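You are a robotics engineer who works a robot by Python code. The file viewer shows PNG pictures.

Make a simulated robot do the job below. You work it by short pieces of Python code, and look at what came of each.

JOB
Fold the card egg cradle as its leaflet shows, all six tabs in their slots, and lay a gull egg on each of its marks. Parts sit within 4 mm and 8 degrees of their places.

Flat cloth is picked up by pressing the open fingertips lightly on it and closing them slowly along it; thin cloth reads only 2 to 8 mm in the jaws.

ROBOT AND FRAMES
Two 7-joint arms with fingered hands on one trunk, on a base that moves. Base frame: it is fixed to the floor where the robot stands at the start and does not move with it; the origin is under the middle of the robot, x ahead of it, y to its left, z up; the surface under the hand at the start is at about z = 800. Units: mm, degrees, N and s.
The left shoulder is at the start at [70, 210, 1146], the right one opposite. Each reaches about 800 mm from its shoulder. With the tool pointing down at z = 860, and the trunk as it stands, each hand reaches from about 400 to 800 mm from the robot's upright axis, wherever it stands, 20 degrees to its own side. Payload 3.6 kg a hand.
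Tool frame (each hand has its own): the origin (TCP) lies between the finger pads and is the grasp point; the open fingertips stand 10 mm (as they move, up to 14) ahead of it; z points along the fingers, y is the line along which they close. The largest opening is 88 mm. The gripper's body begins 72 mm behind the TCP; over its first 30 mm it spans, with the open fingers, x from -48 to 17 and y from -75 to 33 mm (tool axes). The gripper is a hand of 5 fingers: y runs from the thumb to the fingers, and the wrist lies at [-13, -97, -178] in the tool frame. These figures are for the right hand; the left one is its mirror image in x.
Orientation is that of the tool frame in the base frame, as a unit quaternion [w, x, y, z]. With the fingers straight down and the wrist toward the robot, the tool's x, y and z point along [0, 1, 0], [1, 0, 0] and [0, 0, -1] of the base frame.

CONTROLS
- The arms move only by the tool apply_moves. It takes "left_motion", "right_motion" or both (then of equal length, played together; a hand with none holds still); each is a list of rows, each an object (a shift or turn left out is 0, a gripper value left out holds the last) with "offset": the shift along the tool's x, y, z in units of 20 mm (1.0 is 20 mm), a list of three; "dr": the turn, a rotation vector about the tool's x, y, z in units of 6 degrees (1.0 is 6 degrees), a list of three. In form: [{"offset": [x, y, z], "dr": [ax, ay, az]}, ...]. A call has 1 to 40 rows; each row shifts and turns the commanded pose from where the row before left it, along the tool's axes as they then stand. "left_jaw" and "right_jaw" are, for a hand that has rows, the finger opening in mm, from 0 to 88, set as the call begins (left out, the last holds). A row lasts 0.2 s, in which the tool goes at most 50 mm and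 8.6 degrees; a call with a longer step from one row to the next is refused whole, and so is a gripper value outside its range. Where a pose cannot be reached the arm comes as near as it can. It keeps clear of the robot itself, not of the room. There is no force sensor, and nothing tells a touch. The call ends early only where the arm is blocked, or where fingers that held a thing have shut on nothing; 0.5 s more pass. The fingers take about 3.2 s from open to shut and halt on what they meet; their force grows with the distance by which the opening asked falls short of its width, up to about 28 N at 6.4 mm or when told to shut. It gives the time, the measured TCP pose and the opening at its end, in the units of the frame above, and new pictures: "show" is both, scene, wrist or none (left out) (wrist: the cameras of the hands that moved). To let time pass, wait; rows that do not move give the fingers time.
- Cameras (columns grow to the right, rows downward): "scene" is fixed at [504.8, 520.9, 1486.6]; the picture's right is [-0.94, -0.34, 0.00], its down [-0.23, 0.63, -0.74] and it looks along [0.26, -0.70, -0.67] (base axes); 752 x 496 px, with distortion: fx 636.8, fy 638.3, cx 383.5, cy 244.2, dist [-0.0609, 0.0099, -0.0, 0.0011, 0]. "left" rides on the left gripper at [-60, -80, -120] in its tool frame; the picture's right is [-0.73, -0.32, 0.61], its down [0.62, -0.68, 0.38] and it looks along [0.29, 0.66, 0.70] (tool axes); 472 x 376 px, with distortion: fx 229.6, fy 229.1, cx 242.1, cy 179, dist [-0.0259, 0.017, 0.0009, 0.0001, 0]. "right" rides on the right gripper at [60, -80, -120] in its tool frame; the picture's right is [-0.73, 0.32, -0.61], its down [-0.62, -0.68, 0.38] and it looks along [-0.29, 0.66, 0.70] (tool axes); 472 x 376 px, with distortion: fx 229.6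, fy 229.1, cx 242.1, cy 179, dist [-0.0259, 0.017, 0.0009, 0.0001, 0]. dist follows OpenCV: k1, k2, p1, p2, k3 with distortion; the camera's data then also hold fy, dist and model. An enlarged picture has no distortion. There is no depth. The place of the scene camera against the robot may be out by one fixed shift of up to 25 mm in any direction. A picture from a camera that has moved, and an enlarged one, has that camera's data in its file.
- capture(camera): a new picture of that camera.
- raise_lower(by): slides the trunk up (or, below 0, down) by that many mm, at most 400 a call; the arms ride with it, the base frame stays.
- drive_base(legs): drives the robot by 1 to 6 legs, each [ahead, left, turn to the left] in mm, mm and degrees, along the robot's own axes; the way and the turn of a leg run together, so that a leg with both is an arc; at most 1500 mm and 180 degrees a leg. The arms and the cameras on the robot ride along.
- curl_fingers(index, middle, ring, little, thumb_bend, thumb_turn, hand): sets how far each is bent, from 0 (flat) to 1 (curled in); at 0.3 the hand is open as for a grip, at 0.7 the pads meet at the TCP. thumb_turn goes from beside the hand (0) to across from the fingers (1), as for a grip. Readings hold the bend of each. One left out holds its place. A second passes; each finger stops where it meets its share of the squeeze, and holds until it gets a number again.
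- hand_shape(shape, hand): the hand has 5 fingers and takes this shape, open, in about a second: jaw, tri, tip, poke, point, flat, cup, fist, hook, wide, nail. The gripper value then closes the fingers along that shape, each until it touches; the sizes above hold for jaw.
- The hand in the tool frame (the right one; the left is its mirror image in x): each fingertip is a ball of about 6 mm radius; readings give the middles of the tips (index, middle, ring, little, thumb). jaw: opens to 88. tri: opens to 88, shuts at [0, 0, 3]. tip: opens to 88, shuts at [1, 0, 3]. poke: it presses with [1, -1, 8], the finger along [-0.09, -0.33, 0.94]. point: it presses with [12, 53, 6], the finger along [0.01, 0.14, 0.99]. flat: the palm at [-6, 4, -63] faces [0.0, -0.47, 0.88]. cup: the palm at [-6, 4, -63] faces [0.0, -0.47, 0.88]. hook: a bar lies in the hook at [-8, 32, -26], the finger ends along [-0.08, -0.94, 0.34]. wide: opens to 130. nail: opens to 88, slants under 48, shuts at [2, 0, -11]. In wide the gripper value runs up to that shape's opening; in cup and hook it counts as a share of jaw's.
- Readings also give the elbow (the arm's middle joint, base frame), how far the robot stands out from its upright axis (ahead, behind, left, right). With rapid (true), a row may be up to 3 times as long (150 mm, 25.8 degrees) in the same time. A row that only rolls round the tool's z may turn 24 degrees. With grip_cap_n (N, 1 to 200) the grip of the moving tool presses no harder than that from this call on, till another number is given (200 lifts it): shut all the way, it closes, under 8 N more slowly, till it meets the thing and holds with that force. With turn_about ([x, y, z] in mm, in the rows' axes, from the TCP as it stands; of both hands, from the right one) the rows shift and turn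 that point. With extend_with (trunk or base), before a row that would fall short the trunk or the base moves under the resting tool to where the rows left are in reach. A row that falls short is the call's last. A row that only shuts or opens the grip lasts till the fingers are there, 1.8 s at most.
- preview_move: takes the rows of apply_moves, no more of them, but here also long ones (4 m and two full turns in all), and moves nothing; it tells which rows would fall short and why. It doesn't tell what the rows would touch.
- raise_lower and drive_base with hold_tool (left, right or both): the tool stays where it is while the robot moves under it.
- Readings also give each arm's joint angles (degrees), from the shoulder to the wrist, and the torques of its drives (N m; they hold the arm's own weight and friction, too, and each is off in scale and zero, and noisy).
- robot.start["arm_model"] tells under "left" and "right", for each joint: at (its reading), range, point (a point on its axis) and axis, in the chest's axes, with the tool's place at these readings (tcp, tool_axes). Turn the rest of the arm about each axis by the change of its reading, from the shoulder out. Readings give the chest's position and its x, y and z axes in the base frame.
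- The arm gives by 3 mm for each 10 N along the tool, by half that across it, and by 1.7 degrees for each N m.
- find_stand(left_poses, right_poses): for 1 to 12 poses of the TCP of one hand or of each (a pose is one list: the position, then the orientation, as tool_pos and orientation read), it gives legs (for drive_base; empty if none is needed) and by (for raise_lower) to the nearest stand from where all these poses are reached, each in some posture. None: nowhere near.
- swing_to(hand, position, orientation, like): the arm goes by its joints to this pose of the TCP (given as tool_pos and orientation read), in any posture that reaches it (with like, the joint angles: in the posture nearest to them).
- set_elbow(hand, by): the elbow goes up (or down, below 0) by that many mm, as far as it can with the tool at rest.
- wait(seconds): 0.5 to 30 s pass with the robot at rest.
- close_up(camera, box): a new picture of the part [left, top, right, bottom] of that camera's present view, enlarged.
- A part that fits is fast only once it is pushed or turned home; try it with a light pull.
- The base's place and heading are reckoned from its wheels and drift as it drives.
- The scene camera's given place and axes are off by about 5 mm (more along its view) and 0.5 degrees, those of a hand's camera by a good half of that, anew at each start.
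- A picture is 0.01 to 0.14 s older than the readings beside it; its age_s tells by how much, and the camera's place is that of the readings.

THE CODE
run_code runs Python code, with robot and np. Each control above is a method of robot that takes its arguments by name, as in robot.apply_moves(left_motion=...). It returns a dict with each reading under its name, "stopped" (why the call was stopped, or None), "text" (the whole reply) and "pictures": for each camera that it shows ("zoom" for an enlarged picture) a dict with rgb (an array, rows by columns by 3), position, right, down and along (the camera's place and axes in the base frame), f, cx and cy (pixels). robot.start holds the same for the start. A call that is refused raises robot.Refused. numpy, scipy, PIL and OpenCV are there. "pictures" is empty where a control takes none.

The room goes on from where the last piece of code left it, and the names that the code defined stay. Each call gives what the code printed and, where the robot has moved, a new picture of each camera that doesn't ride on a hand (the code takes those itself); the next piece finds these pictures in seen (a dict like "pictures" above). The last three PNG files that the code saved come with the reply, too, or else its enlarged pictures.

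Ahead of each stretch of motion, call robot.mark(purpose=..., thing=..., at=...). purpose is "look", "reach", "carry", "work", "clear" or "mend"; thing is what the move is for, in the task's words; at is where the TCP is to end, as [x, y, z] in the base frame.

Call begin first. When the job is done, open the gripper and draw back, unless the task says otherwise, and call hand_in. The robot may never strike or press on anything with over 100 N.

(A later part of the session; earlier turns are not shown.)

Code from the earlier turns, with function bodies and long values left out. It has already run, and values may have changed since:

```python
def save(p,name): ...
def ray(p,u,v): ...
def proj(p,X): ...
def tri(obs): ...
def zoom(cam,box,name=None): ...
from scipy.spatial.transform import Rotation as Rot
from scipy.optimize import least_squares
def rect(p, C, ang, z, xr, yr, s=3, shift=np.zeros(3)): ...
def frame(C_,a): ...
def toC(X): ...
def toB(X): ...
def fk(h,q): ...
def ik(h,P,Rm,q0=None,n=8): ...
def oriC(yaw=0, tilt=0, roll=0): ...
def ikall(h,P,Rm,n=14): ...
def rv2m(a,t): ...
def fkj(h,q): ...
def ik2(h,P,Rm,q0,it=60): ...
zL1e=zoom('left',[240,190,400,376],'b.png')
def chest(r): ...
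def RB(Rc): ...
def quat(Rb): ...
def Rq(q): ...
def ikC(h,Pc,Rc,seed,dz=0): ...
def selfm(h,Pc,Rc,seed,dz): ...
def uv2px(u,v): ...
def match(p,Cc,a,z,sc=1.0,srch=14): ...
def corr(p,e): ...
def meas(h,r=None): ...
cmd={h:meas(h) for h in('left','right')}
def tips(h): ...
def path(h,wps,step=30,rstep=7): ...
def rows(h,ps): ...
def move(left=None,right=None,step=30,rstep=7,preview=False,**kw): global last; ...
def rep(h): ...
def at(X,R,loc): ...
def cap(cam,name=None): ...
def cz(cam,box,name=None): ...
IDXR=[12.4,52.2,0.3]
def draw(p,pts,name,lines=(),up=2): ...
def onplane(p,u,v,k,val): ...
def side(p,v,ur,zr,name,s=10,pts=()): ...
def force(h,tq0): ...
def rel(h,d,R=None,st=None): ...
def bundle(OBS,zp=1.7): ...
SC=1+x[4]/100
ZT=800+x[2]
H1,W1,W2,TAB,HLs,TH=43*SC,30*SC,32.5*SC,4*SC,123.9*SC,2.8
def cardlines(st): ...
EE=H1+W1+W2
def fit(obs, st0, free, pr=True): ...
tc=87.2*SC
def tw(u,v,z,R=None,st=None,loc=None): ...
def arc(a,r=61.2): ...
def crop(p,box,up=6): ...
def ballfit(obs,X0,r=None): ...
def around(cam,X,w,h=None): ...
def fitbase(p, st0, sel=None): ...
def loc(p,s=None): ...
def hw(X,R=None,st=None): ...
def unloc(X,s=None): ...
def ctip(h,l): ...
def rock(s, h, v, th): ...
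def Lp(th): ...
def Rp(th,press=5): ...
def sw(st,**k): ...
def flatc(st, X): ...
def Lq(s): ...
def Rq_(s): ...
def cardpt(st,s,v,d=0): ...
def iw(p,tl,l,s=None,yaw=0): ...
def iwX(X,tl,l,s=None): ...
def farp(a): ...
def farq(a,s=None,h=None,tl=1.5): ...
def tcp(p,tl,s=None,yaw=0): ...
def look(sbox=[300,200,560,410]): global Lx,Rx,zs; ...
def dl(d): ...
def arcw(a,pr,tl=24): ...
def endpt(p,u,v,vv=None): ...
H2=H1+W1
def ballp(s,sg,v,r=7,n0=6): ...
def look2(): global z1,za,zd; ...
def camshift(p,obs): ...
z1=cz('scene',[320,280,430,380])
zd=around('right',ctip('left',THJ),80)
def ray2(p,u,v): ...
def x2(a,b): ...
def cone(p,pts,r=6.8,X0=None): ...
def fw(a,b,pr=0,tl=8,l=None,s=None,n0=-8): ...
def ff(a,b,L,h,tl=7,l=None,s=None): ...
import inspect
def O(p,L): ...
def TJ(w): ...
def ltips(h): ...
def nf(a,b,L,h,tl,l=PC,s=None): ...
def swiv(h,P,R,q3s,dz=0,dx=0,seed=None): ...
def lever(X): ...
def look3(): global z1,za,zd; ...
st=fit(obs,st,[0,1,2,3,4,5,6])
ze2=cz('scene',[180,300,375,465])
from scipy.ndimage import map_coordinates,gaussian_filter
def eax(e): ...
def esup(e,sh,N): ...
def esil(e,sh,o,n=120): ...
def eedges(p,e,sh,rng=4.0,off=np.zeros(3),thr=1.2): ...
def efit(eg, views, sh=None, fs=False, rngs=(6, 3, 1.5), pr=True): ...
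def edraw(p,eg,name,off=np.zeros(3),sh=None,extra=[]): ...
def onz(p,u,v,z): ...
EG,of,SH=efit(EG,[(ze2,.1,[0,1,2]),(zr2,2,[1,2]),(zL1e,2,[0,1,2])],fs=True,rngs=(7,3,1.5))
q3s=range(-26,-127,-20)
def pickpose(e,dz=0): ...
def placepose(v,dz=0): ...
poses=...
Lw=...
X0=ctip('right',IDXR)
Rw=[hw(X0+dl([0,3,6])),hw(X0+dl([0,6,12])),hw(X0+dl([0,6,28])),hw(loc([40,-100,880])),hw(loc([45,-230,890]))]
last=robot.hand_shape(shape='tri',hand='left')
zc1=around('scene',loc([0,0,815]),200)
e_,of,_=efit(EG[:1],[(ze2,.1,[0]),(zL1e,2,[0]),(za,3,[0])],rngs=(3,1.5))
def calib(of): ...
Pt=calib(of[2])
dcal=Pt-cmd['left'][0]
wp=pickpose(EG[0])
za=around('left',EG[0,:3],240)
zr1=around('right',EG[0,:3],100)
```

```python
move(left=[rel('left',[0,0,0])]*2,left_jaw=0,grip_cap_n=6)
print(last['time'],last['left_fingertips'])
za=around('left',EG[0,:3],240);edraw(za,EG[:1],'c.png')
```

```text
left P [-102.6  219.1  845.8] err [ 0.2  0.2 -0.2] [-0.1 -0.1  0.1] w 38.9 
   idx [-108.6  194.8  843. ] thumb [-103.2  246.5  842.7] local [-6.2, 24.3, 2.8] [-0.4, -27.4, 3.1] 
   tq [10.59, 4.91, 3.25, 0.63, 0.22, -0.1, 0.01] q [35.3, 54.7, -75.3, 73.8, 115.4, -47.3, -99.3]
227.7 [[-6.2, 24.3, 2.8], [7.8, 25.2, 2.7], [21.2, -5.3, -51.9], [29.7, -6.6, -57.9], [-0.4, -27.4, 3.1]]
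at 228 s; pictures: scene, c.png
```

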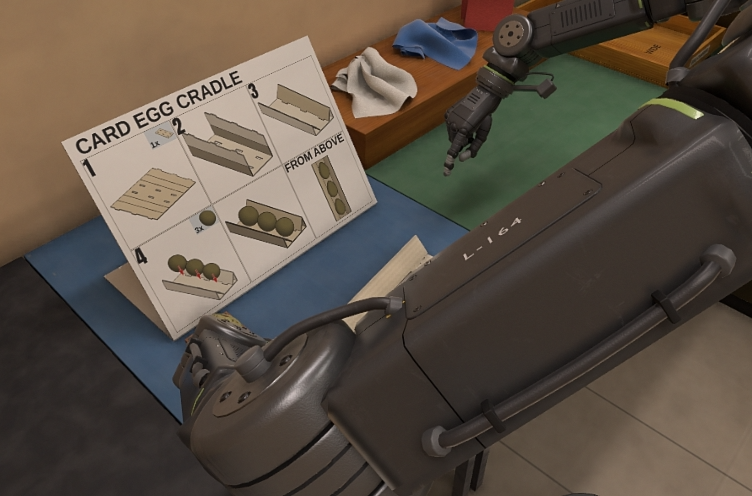

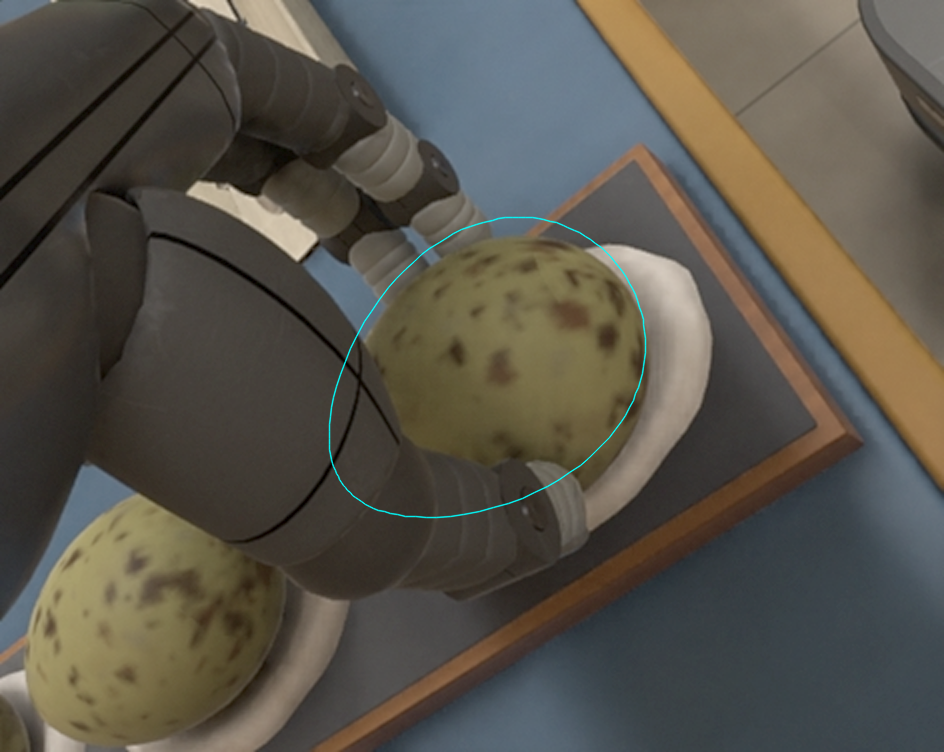

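```python
def intool(e):
    P,R=meas('left');a=R.T@eax(e);return np.r_[R.T@(e[:3]-P),np.degrees(np.arctan2(a[1],a[0])),np.degrees(np.arcsin(a[2]))]
za=around('left',EG[0,:3],200)
e_,of,_=efit(EG[:1]+[0,3,0,0,0],[(za,.01,[0])],rngs=(4,2));print(intool(e_[0]));edraw(za,e_,'b.png')
robot.mark(purpose='carry',thing='first gull egg',at=toB(placepose(-80.9)[0]).tolist())
move(left=[rel('left',[0,0,9],st=3)]);print(last['left_fingertips'])
za=around('left',EG[0,:3]+[0,0,9],200)
e_,of,_=efit(e_+[0,0,9,0,0],[(za,.01,[0])],rngs=(4,2));print(intool(e_[0]));edraw(za,e_,'c.png')
```

```text
[[-101.1  225.7  840.    44.2   44.7]] off [[-0. -0. -0.]] sh [34.2 22.9 20.7]
 view 0 egg 0 60 mad 0.10 mean 0.03
[  1.6  -6.5   5.8 -43.6 -44.7]
left P [-102.5  218.9  853.3] err [ 0.3 -0.1 -1.7] [-0.1 -0.1  0.1] w 38.7 
   idx [-108.5  194.5  850.5] thumb [-104.4  246.7  850.1] local [-6.2, 24.3, 2.8] [-1.7, -27.9, 3.2] 
   tq [11.54, 4.6, 3.68, 0.95, 0.51, -0.16, 0.0] q [35.7, 55.8, -75.4, 75.9, 114.7, -47.2, -97.6]
[[-6.2, 24.3, 2.8], [7.8, 25.2, 2.7], [20.8, -4.4, -55.0], [30.3, -5.4, -59.1], [-1.7, -27.9, 3.2]]
[[-100.8  223.2  847.3   43.5   44.1]] off [[ 0. -0. -0.]] sh [34.2 22.9 20.7]
 view 0 egg 0 54 mad 0.11 mean 0.01
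[  1.7  -4.3   6.  -42.9 -44.1]
at 229 s; pictures: scene, b.png, c.png
```

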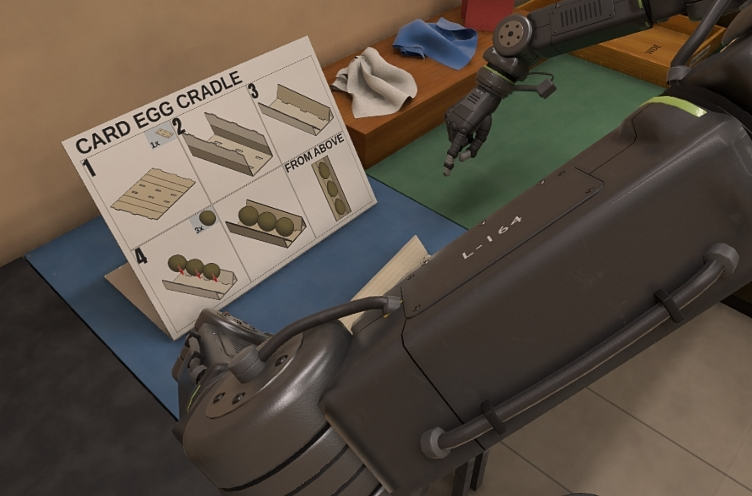

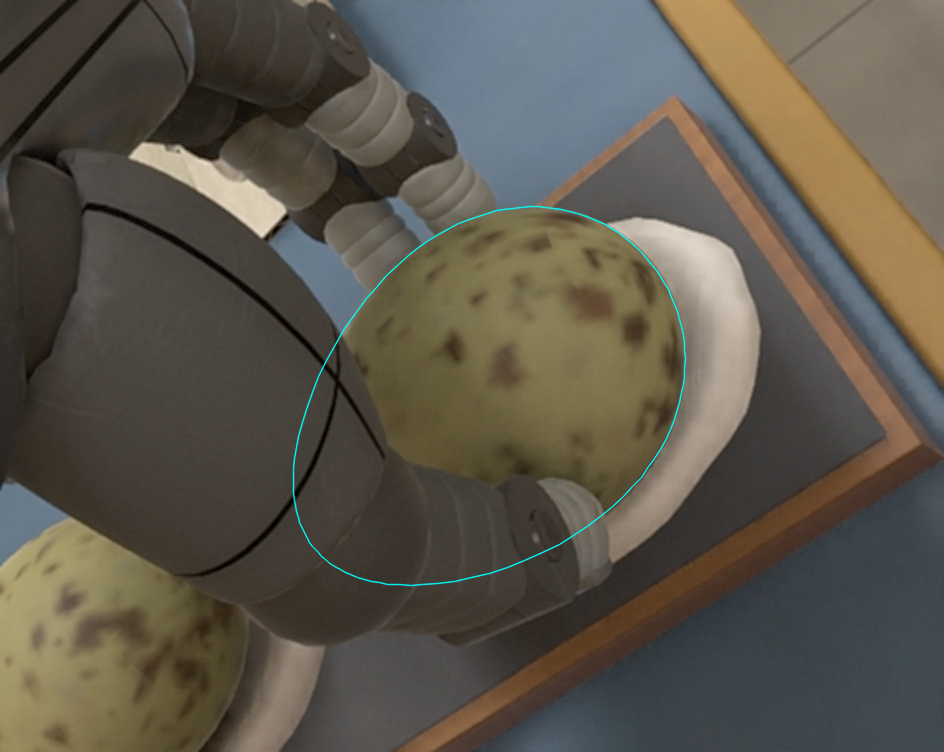

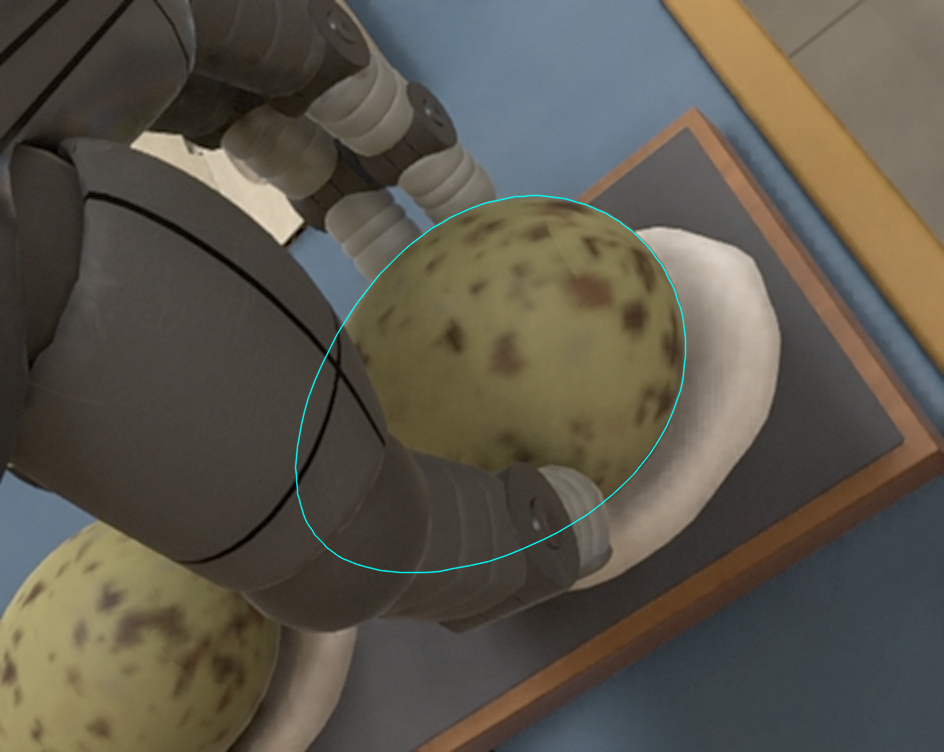

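```python
from scipy.interpolate import CubicSpline
def arc(w0,w1,ztop,n,lift=30):
    # smooth path from pose w0 to w1, rising first and coming down last
    P0,R0=w0[:2];P1,R1=w1[:2];rv=Rot.from_matrix(R0.T@R1).as_rotvec()
    t=np.linspace(0,1,400);sm=lambda x:(lambda y:y*y*(3-2*y))(np.clip(x,0,1))
    h=sm((t-.14)/.68);z=P0[2]+(ztop-P0[2])*sm(t/.3)+(P1[2]-ztop)*sm((t-.7)/.3)
    out=[]
    for k in np.linspace(0,399,n+1)[1:].astype(int): out.append((np.r_[P0[:2]+(P1[:2]-P0[:2])*h[k],z[k]],R0@Rot.from_rotvec(rv*h[k]).as_matrix()))
    return out
Lw=arc(cmd['left'],placepose(-80.9,14),888,28)
print(np.array([w[0] for w in Lw]))
move(left=Lw,rstep=8.5,step=45,preview=True)
```

```text
[[-102.7  218.9  856.2]
 [-102.7  218.9  859.5]
 [-102.7  218.9  864.3]
 [-102.7  218.9  870.3]
 [-101.9  216.2  876. ]
 [ -99.9  209.4  881.3]
 [ -96.8  198.8  885.4]
 [ -92.4  183.8  887.8]
 [ -87.5  167.   888. ]
 [ -81.9  148.   888. ]
 [ -75.8  127.3  888. ]
 [ -68.9  103.7  888. ]
 [ -62.2   81.   888. ]
 [ -55.4   58.   888. ]
 [ -48.8   35.3  888. ]
 [ -41.9   11.8  888. ]
 [ -35.8   -8.9  888. ]
 [ -30.2  -27.7  888. ]
 [ -25.4  -44.3  888. ]
 [ -21.   -59.1  887.7]
 [ -18.   -69.4  885.2]
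 [ -16.1  -76.   880.6]
 [ -15.4  -78.4  874.6]
 [ -15.4  -78.4  867.5]
 [ -15.4  -78.4  861. ]
 [ -15.4  -78.4  855.4]
 [ -15.4  -78.4  851.4]
 [ -15.4  -78.4  849.7]]
every row is in reach
left fingertips at the last pose, as now bent (base frame): [[720.0, -186.0, 848.0], [724.0, -171.0, 848.0], [700.0, -151.0, 906.0], [701.0, -141.0, 910.0], [671.0, -167.0, 848.0]]
at 229 s; pictures: scene
```

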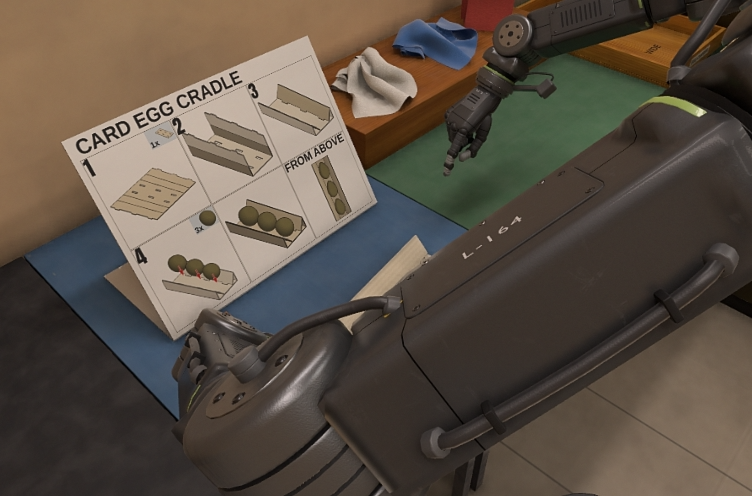

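```python
move(left=Lw,rstep=8.5,step=45)
def look4(X):
    global z1,zd,za
    z1=around('scene',loc([0,0,815]),200);zd=around('right',X,150);za=around('left',X,260)
    draw(z1,[],'a.png');draw(zd,[],'b.png');draw(za,[],'c.png')
X=ctip('left',[5.5,-2,11]);look4(X)
```

```text
left P [-14.4 -80.1 850.8] err [ 0.9 -1.7  1.1] [-0.4  0.2 -0.5] w 38.3 
   idx [ 10.5 -82.9 847.9] thumb [-42.8 -83.5 848. ] local [-6.2, 24.3, 2.8] [0.5, -28.5, 2.9] 
   tq [11.9, -1.96, 1.97, 4.66, -0.54, 0.17, 0.01] q [24.5, 4.6, -60.2, 72.5, -11.6, -66.8, 72.0]
at 236 s; pictures: scene, a.png, b.png, c.png
```

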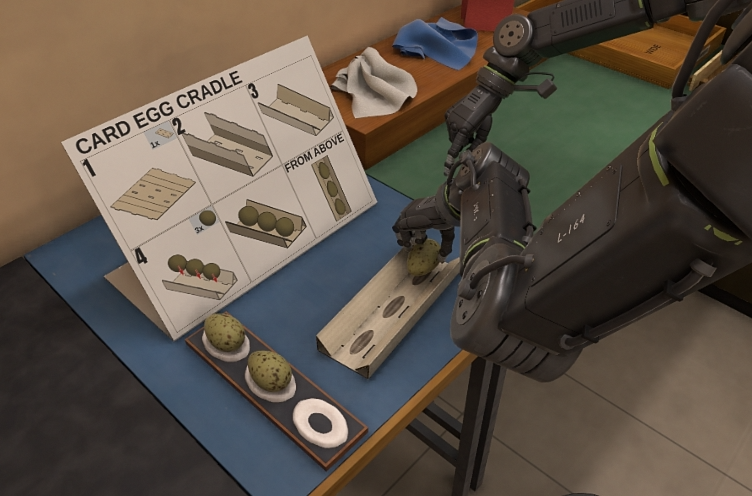

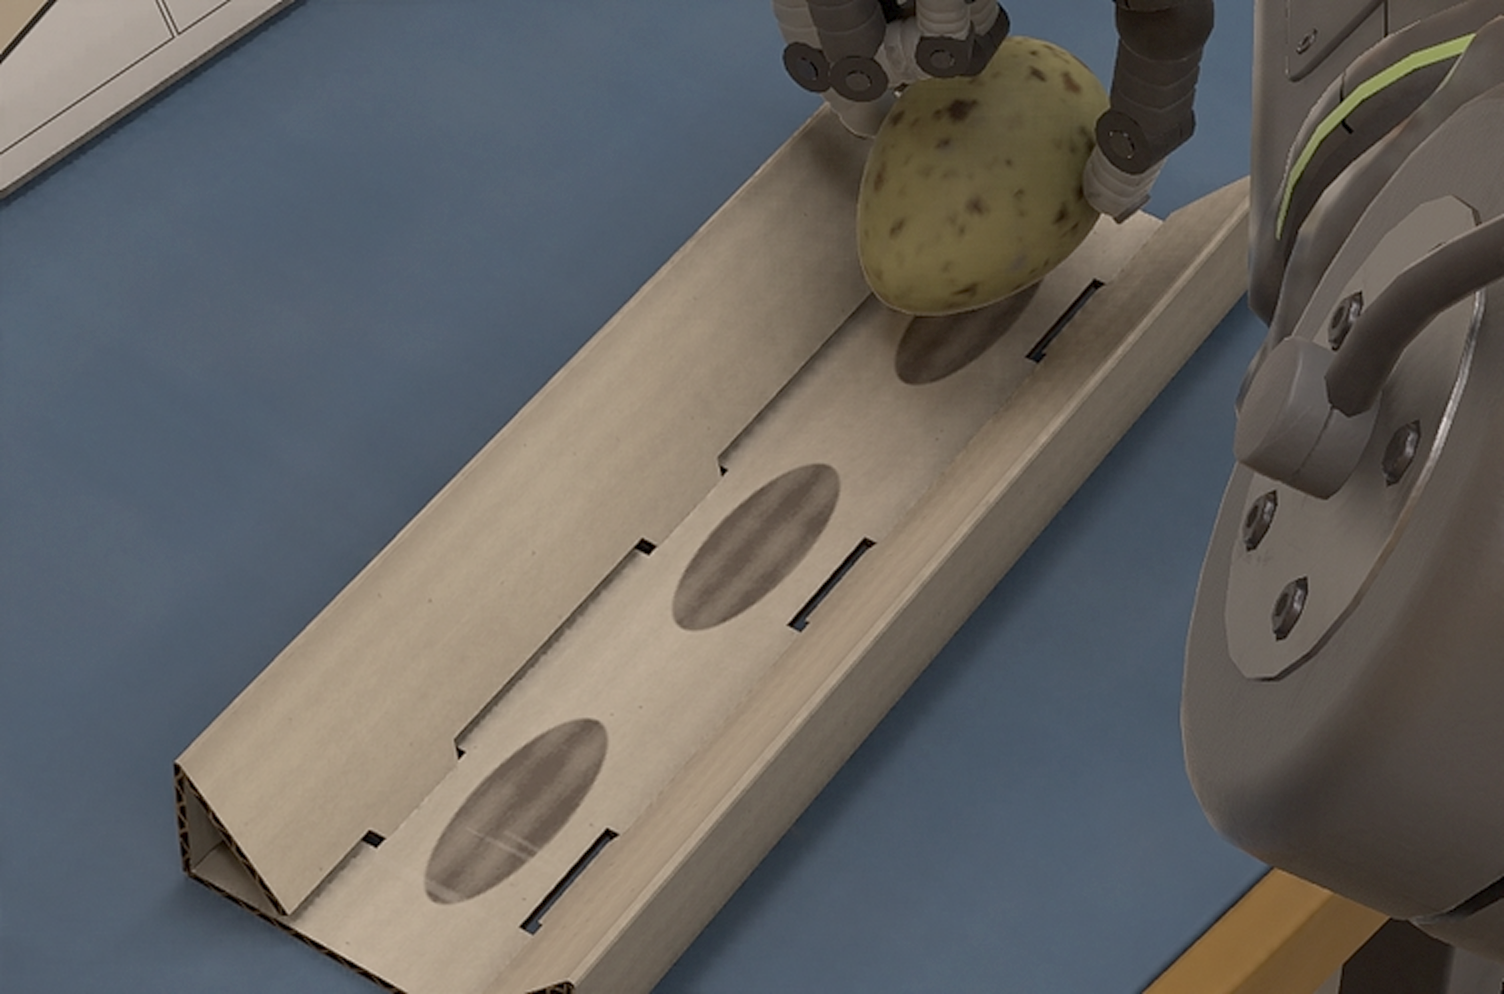

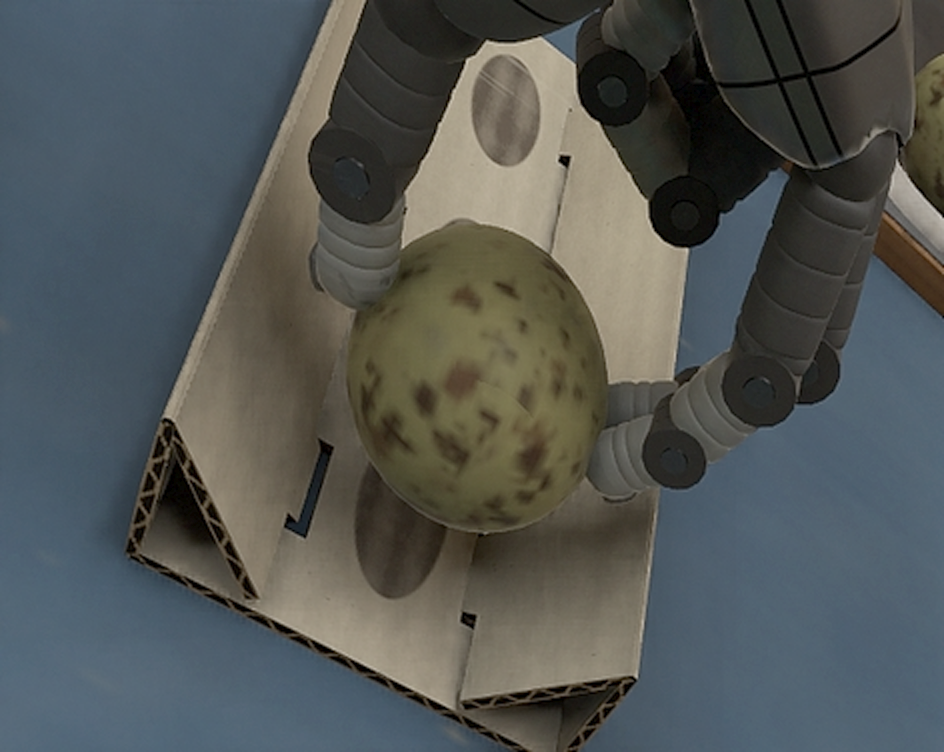

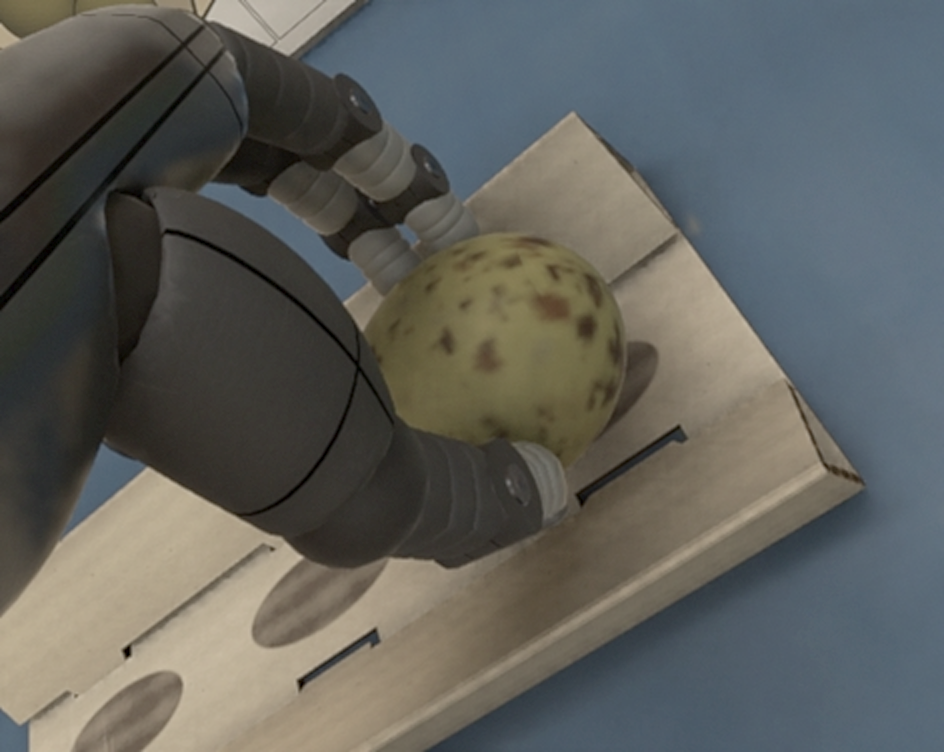

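```python
src_=inspect.getsource(eedges).replace('v[k]>12 and v[k+16]<9','v[k]>17 and v[k+16]<16');exec(src_)
def camfit(p,L,sp=2.,sr=.3):
    ob=O(p,L)
    def f(e):
        q=corr(p,e);return np.r_[np.concatenate([(proj(q,toB(cardpt(st,*o[3:])))[0]-o[1:3])*np.linalg.norm(toB(cardpt(st,*o[3:]))-q['position'])/q['f']/.3 for o in ob]),e[:3]/sp,e[3:]/sr]
    r=least_squares(f,np.zeros(6));print('cam',r.x,'res',r.fun[:-6]*.3);return r.x
obs=O(z1,[(518,927,-16*SC,tc+14*SC),(607,828,-16*SC,tc-14*SC),(787,625,-16*SC,14*SC),(865,537,-16*SC,-14*SC),(1025,357,-16*SC,-tc+14*SC),(1095,279,-16*SC,-tc-14*SC),(377,848,16*SC,tc+14*SC),(649,556,16*SC,14*SC),(290,914,EE,HLs,2.8),(1162,219,-EE,-HLs,2.8)][:-1])
st=fit(obs,st,[0,1,2]);YW=st[2]
# mark centres
g=np.asarray(z1['rgb']).astype(float).mean(2)
for v0 in [0,80.9]:
    uu,vv=np.meshgrid(np.arange(-14,14.1,.25),np.arange(v0-30,v0+30.1,.25));q=proj(z1,toB(np.array([loc([a,b,ZT]) for a,b in zip(uu.ravel(),vv.ravel())])))
    I=map_coordinates(g,[q[:,1],q[:,0]],order=1);m=I<np.percentile(I,85)*.78;print('mark',(uu.ravel()[m].min()+uu.ravel()[m].max())/2,(vv.ravel()[m].min()+vv.ravel()[m].max())/2,uu.ravel()[m].mean(),vv.ravel()[m].mean())
ER=camfit(zr1,[(316,560,-16*SC,-tc-14*SC),(342,477,-16*SC,-tc+14*SC),(389,324,-16*SC,-14*SC),(407,264,-16*SC,14*SC),(443,147,-16*SC,tc-14*SC),(457,100,-16*SC,tc+14*SC),(454,634,16*SC,-tc-14*SC),(504,400,16*SC,-14*SC),(543,222,16*SC,tc-14*SC),(453,704,EE,-HLs,2.8),(275,612,-EE,-HLs,2.8),(573,132,EE,HLs,2.8)])
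EL=camfit(za,[(680,424,-16*SC,-tc-14*SC),(574,495,-16*SC,-tc+14*SC),(376,627,-16*SC,-14*SC),(297,680,-16*SC,14*SC),(124,660,16*SC,tc-14*SC),(573,111,H2+.01,-HLs,2.8),(675,233,EE,-HLs,2.8),(788,380,-EE,-HLs,2.8)])
def eloc(e): return np.r_[unloc(e[:3]),e[3]-90-st[2],e[4]]
V=[(z1,.1,[0]),(corr(zd,ER),.2,[0]),(corr(za,EL),.3,[0])]
e_,of,_=efit([np.r_[X,90+st[2],-4]],V,rngs=(5,3,1.5));print('egg local',eloc(e_[0]),'in tool',intool(e_[0]))
for v,n,o in zip(V,'abc',of): edraw(v[0],e_,n+'.png',o)
```

```text
st [-28.4   6.4   8.3  86.1 144.   91.  137.7   0.    0. ] cam [-0. -0. -0.] res [ 0.1  0.2  0.2 -0.2 -0.1  0.2  0.2 -0.1 -0.1  0.1  0.1 -0.3 -0.2  0.2
 -0.1 -0.  -0.  -0.3]
mark -0.75 -2.0 0.1949596290670717 -0.4105843792469422
mark 0.125 80.525 0.19003719877082323 80.52481804949053
cam [-0.  -0.6  0.3 -0.1  0.1 -0.1] res [-0.   0.  -0.1 -0.1 -0.2  0.3  0.1 -0.4 -0.1  0.3  0.2 -0.1  0.   0.3
  0.1  0.5 -0.1  0.5  0.4 -0.6 -0.2 -0.1 -0.  -0.6]
cam [-1.9 -1.4  1.9 -0.1  0.8  0.1] res [ 0.1 -0.2 -0.1 -0.  -0.1  0.3 -1.2  1.   0.9 -0.5  0.7  0.8  0.3 -0.8
 -0.6 -0.5]
[[-18.3 -71.3 840.3  98.4  -5.3]] off [[ 0.   0.   0. ]
 [-0.3  0.1  0. ]
 [ 0.2 -0.3 -0.1]] sh [34.2 22.9 20.7]
 view 0 egg 0 75 mad 0.13 mean 0.11
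 view 1 egg 0 84 mad 0.20 mean 0.12
 view 2 egg 0 56 mad 0.28 mean 0.07
egg local [ -1.3 -78.4 840.3   0.1  -5.3] in tool [ 9.3 -2.6 10.4 -0.5  4.9]
at 236 s; pictures: a.png, b.png, c.png
```

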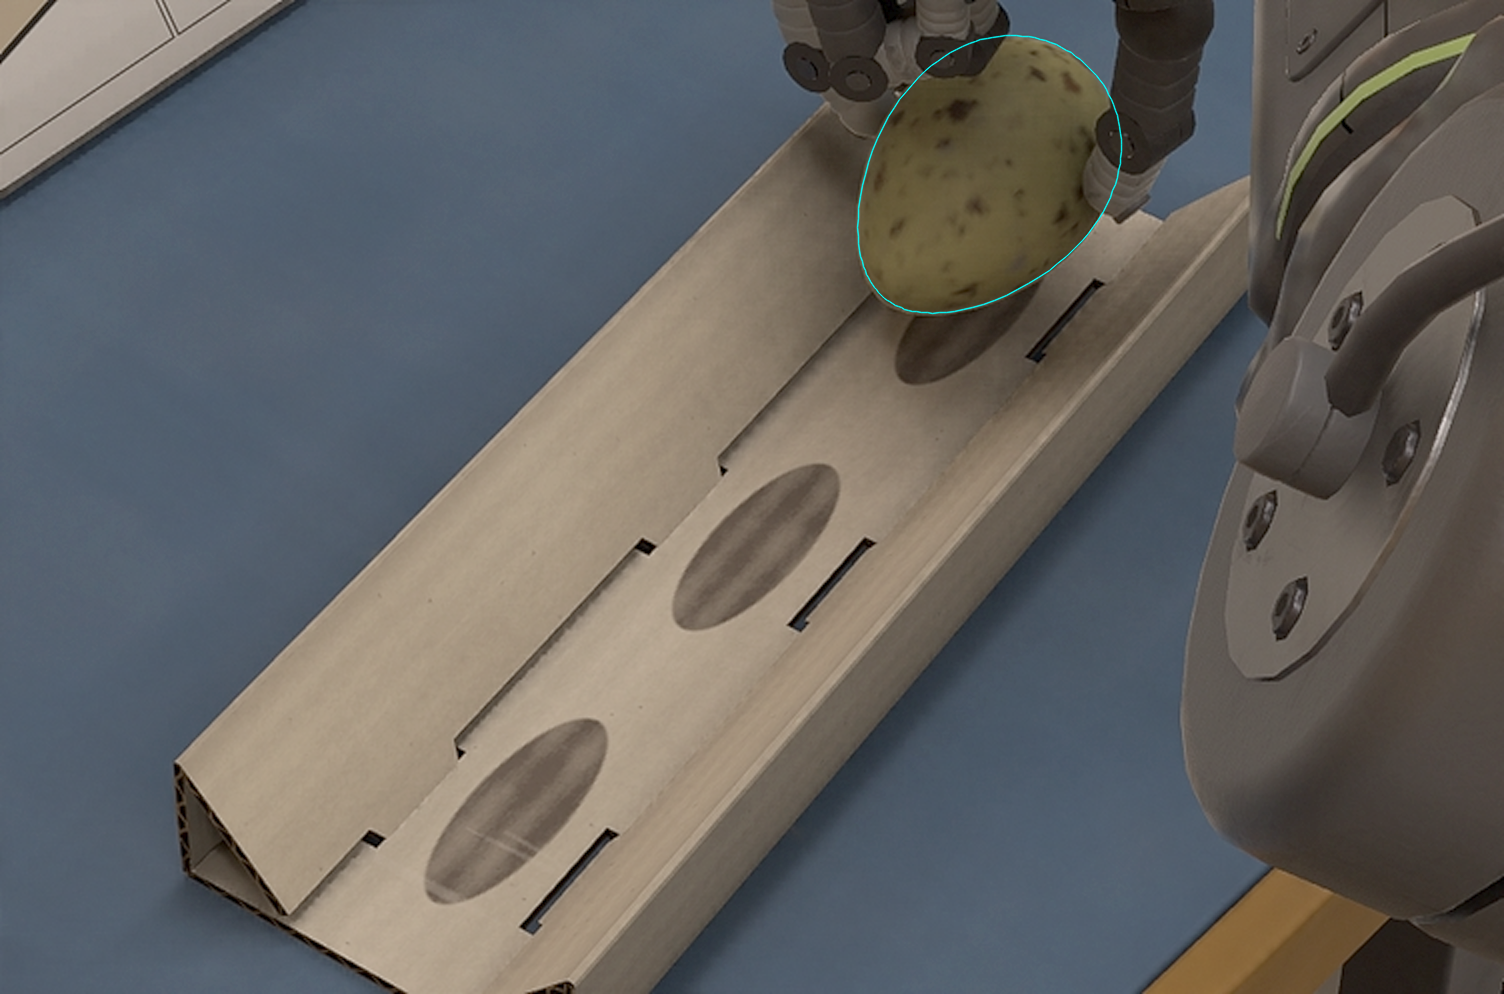

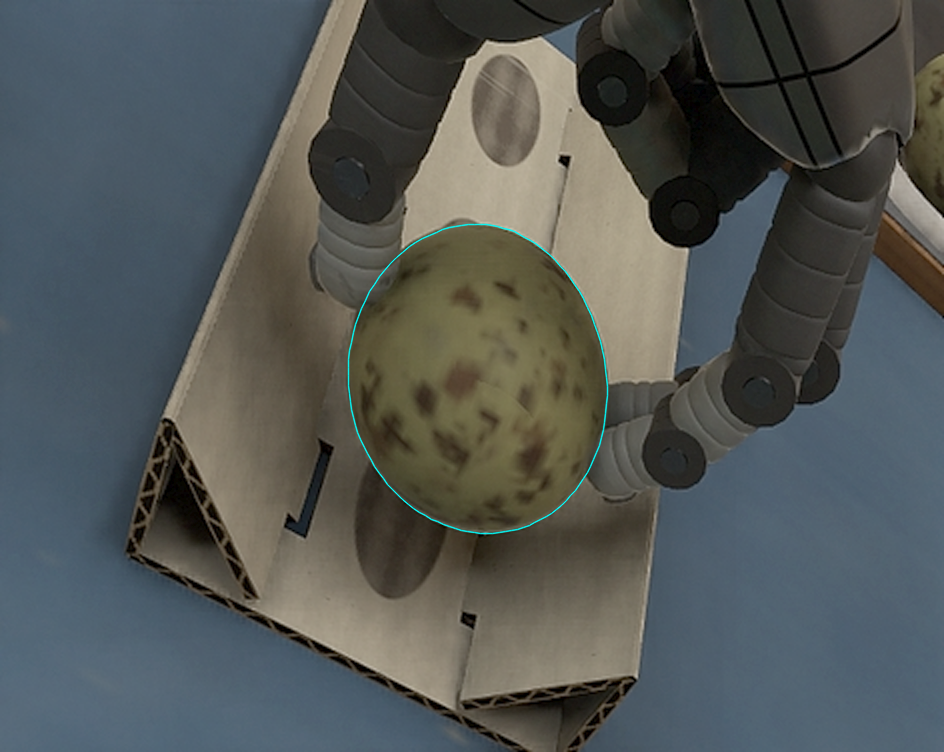

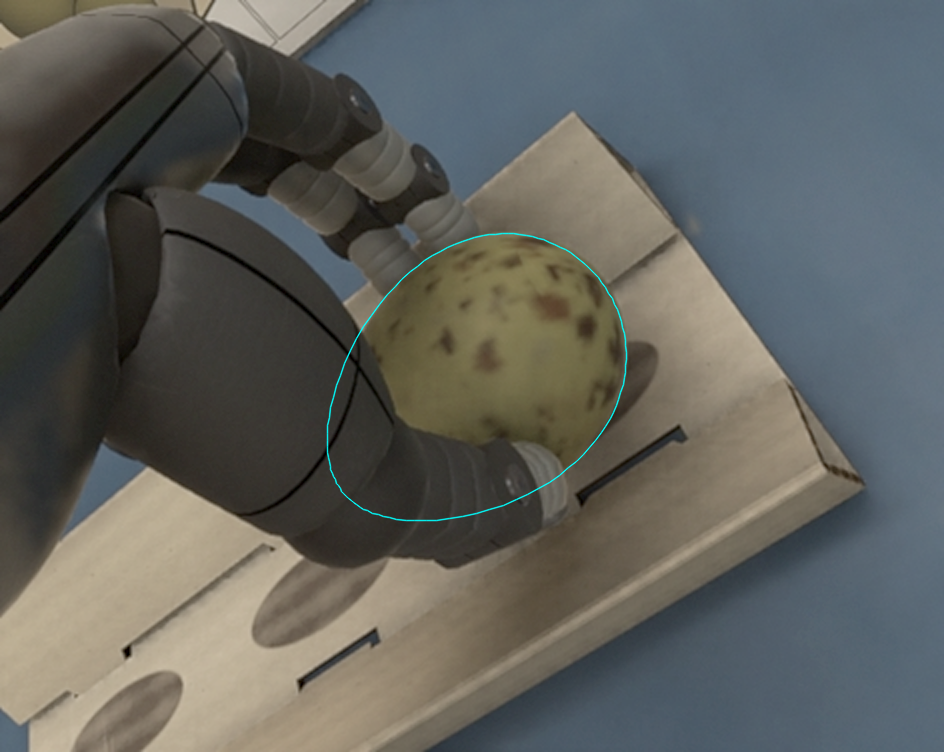

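```python
def ebot(e): return -esup(e,SH,np.array([[0,0,-1.]]))[0][0]
el=eloc(e_[0]);d=dl([-el[0],-81.2-el[1],ZT-0.3-ebot(e_[0])]);print(d)
w0=rel('left',d*[1,1,.7],st=3);w1=rel('left',d,st=1.6)
move(left=[w0,w1,w1])
def emeas(guess,pr=True,extra=[]):
    global z1,zd,za
    g=np.array(guess,float).reshape(-1,5);X=g[:,:3].mean(0)
    z1=around('scene',loc([0,0,815]),200);zd=around('right',X,150 if len(g)==1 else 200);za=around('left',g[-1,:3],260)
    zd_=dict(zd)
    V=[(z1,.1,range(len(g))),(corr(zd,ER),.2,range(len(g)))]
    e,of,_=efit(g,V,rngs=(5,3,1.5),pr=pr)
    for x in e: print('egg local',eloc(x),'bottom %.1f'%ebot(x))
    for v,n,o in zip(V,'ab',of): edraw(v[0],e,n+'.png',o,extra=cardlines(st))
    draw(za,[],'c.png');return e
e_=emeas(e_+np.r_[d,0,0])
```

```text
[  1.7  -2.6 -16. ]
left P [-13.4 -81.3 835.5] err [ 0.3 -0.3  1.8] [-0.4  0.1 -0.5] w 38.3 
   idx [ 11.5 -84.1 832.7] thumb [-41.7 -84.7 832.7] local [-6.2, 24.3, 2.8] [0.5, -28.5, 2.9] 
   tq [10.65, -2.37, 1.52, 3.49, -0.36, 0.06, 0.02] q [24.5, 3.1, -60.4, 68.0, -12.7, -63.8, 73.2]
[[-17.7 -73.3 826.1  97.8  -4. ]] off [[ 0.   0.   0. ]
 [-0.1 -0.  -0.1]] sh [34.2 22.9 20.7]
 view 0 egg 0 67 mad 0.24 mean 0.21
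 view 1 egg 0 75 mad 0.14 mean 0.09
egg local [ -1.  -80.4 826.1  -0.5  -4. ] bottom 803.2
at 238 s; pictures: scene, a.png, b.png, c.png
```

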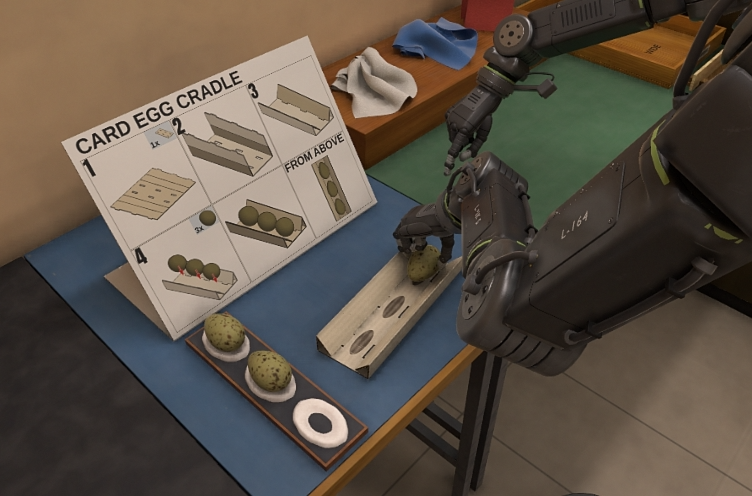

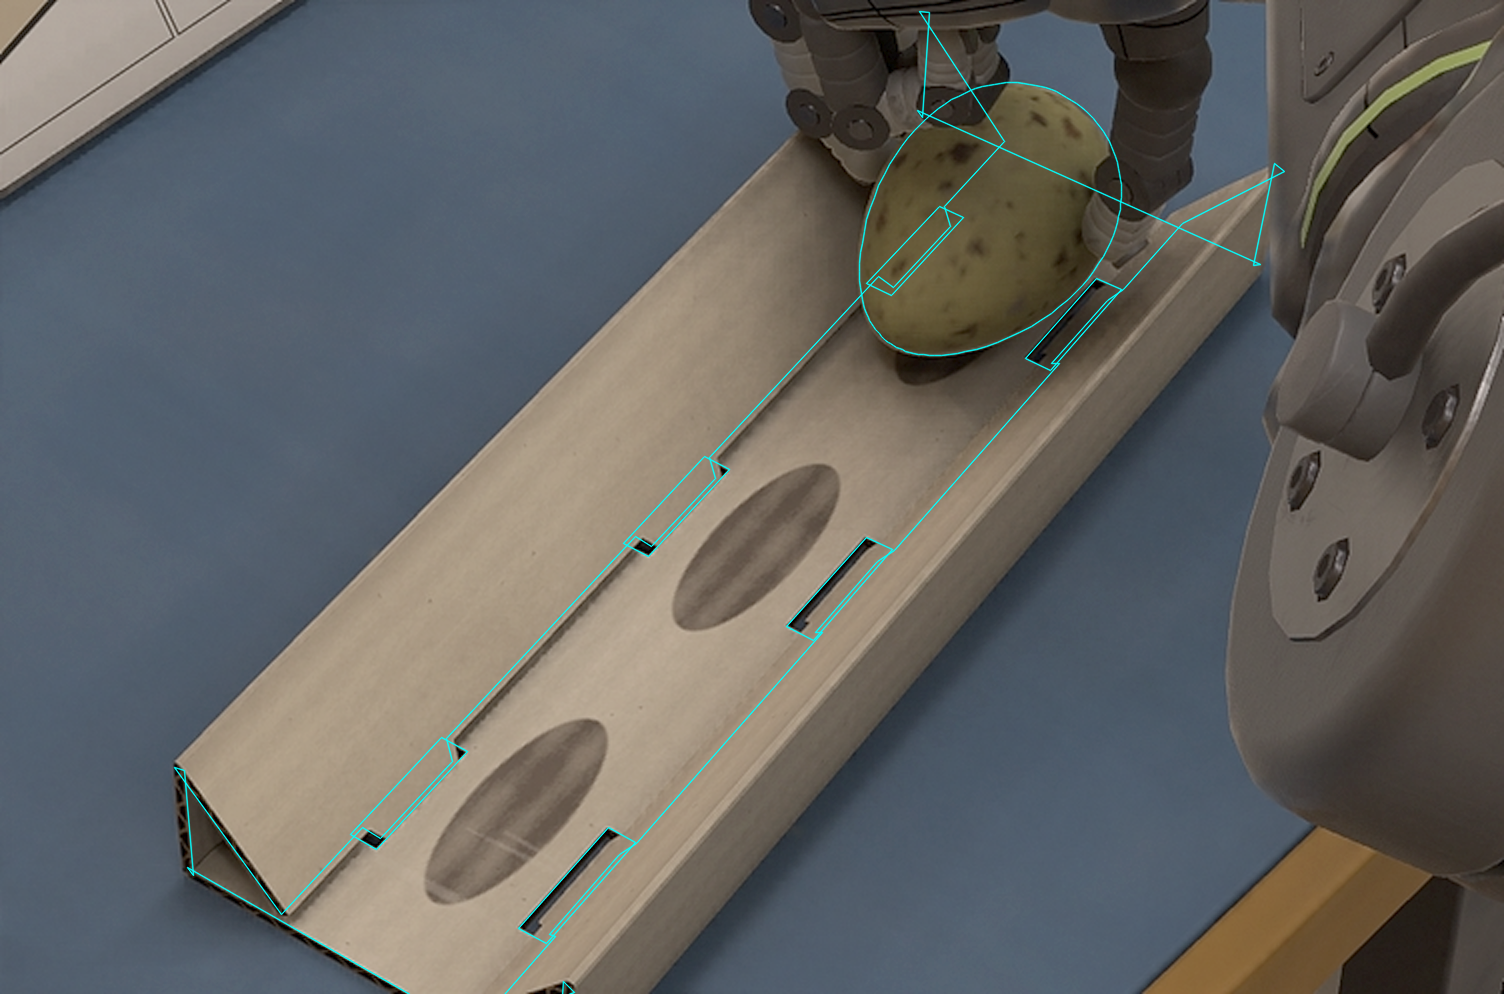

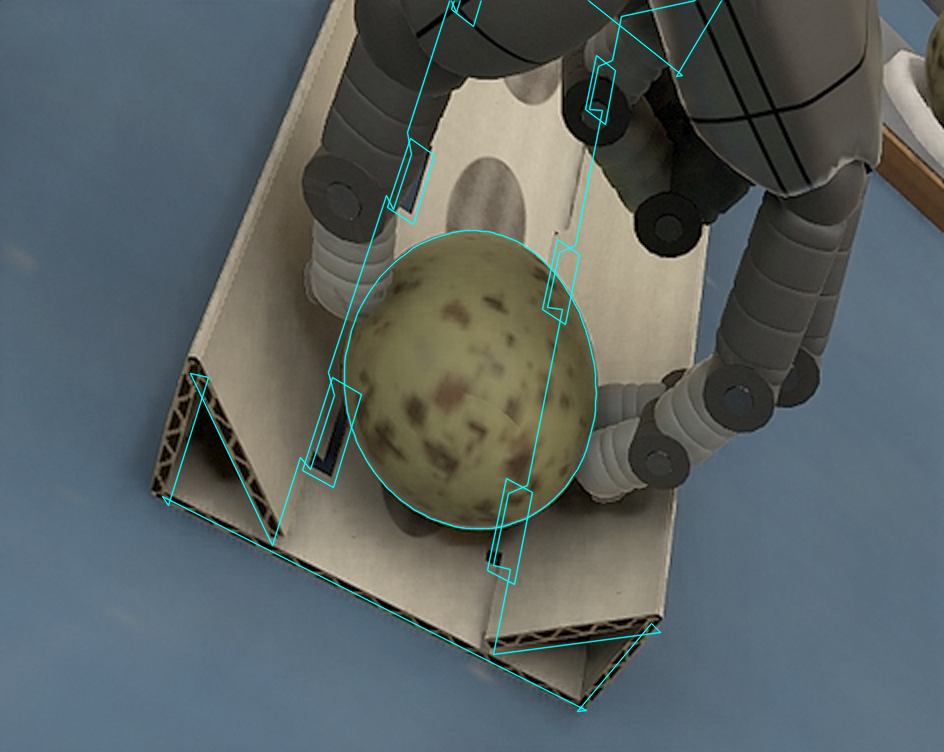

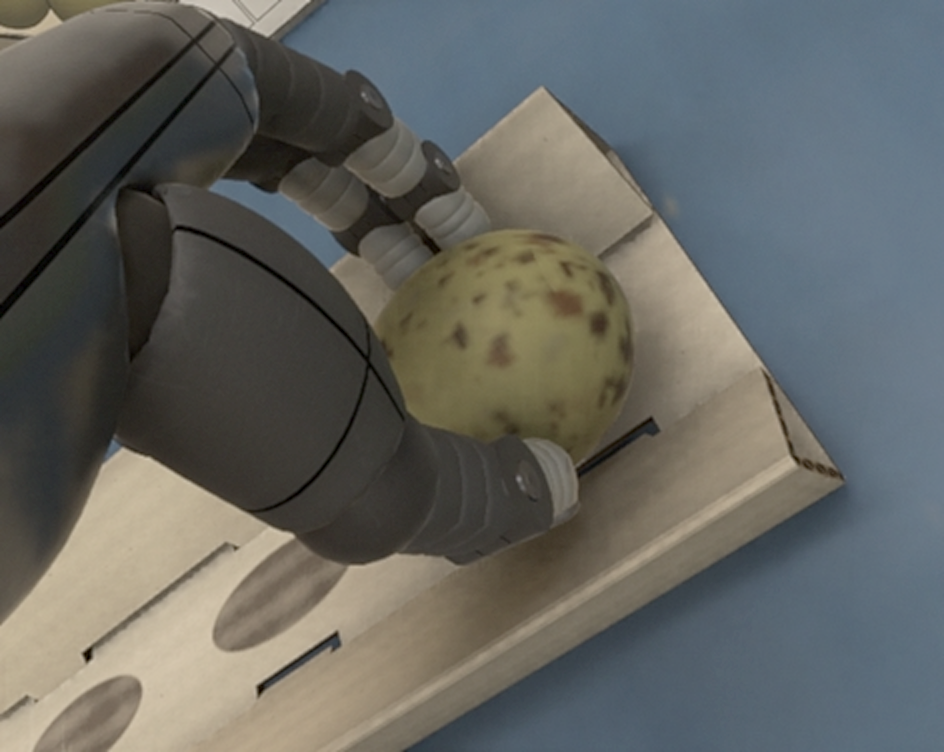

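```python
w1=rel('left',dl([0.6,-0.5,-1.8]),st=1)
move(left=[w1,w1])
e_=emeas(e_+[0,0,-1.4,0,0],pr=False)
robot.mark(purpose='clear',thing='first gull egg',at=toB(cmd['left'][0]+[0,0,45]).tolist())
move(left=[rel('left',[0,0,0])]*2,left_jaw=48);print(last['left_fingertips'])
e_=emeas(e_)
```

```text
left P [-13.7 -81.7 835.7] err [-0.7 -0.3  3.8] [-0.3  0.   0.1] w 38.7 
   idx [ 11.3 -84.3 832.9] thumb [-41.9 -85.4 832.8] local [-6.2, 24.3, 2.8] [0.5, -28.5, 2.9] 
   tq [9.73, -1.62, 1.56, 2.04, -0.04, -0.06, -0.06] q [24.6, 2.8, -60.3, 67.4, -12.9, -63.8, 73.5]
egg local [ -0.5 -80.8 825.6   1.2  -2.9] bottom 802.6
left P [-13.1 -81.1 833. ] err [-0.1  0.3  1.1] [-0.2  0.1  0.1] w 48.5 
   idx [ 16.2 -83.9 830.8] thumb [-44.6 -85.3 830.1] local [-7.1, 28.5, 2.2] [0.4, -31.8, 3.0] 
   tq [11.94, -2.13, 1.76, 4.51, -0.64, 0.11, 0.01] q [24.5, 2.7, -60.3, 67.0, -13.1, -63.5, 73.7]
[[-7.1, 28.5, 2.2], [7.4, 28.4, 2.8], [20.8, -4.4, -55.0], [30.3, -5.4, -59.1], [0.4, -31.8, 3.0]]
[[-15.4 -73.4 825.6 101.9  -3.1]] off [[ 0.  -0.   0. ]
 [-0.1  0.  -0.1]] sh [34.2 22.9 20.7]
 view 0 egg 0 73 mad 0.12 mean 0.10
 view 1 egg 0 79 mad 0.21 mean 0.15
egg local [  1.3 -80.8 825.6   3.5  -3.1] bottom 802.6
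at 240 s; pictures: scene, a.png, b.png, c.png
```

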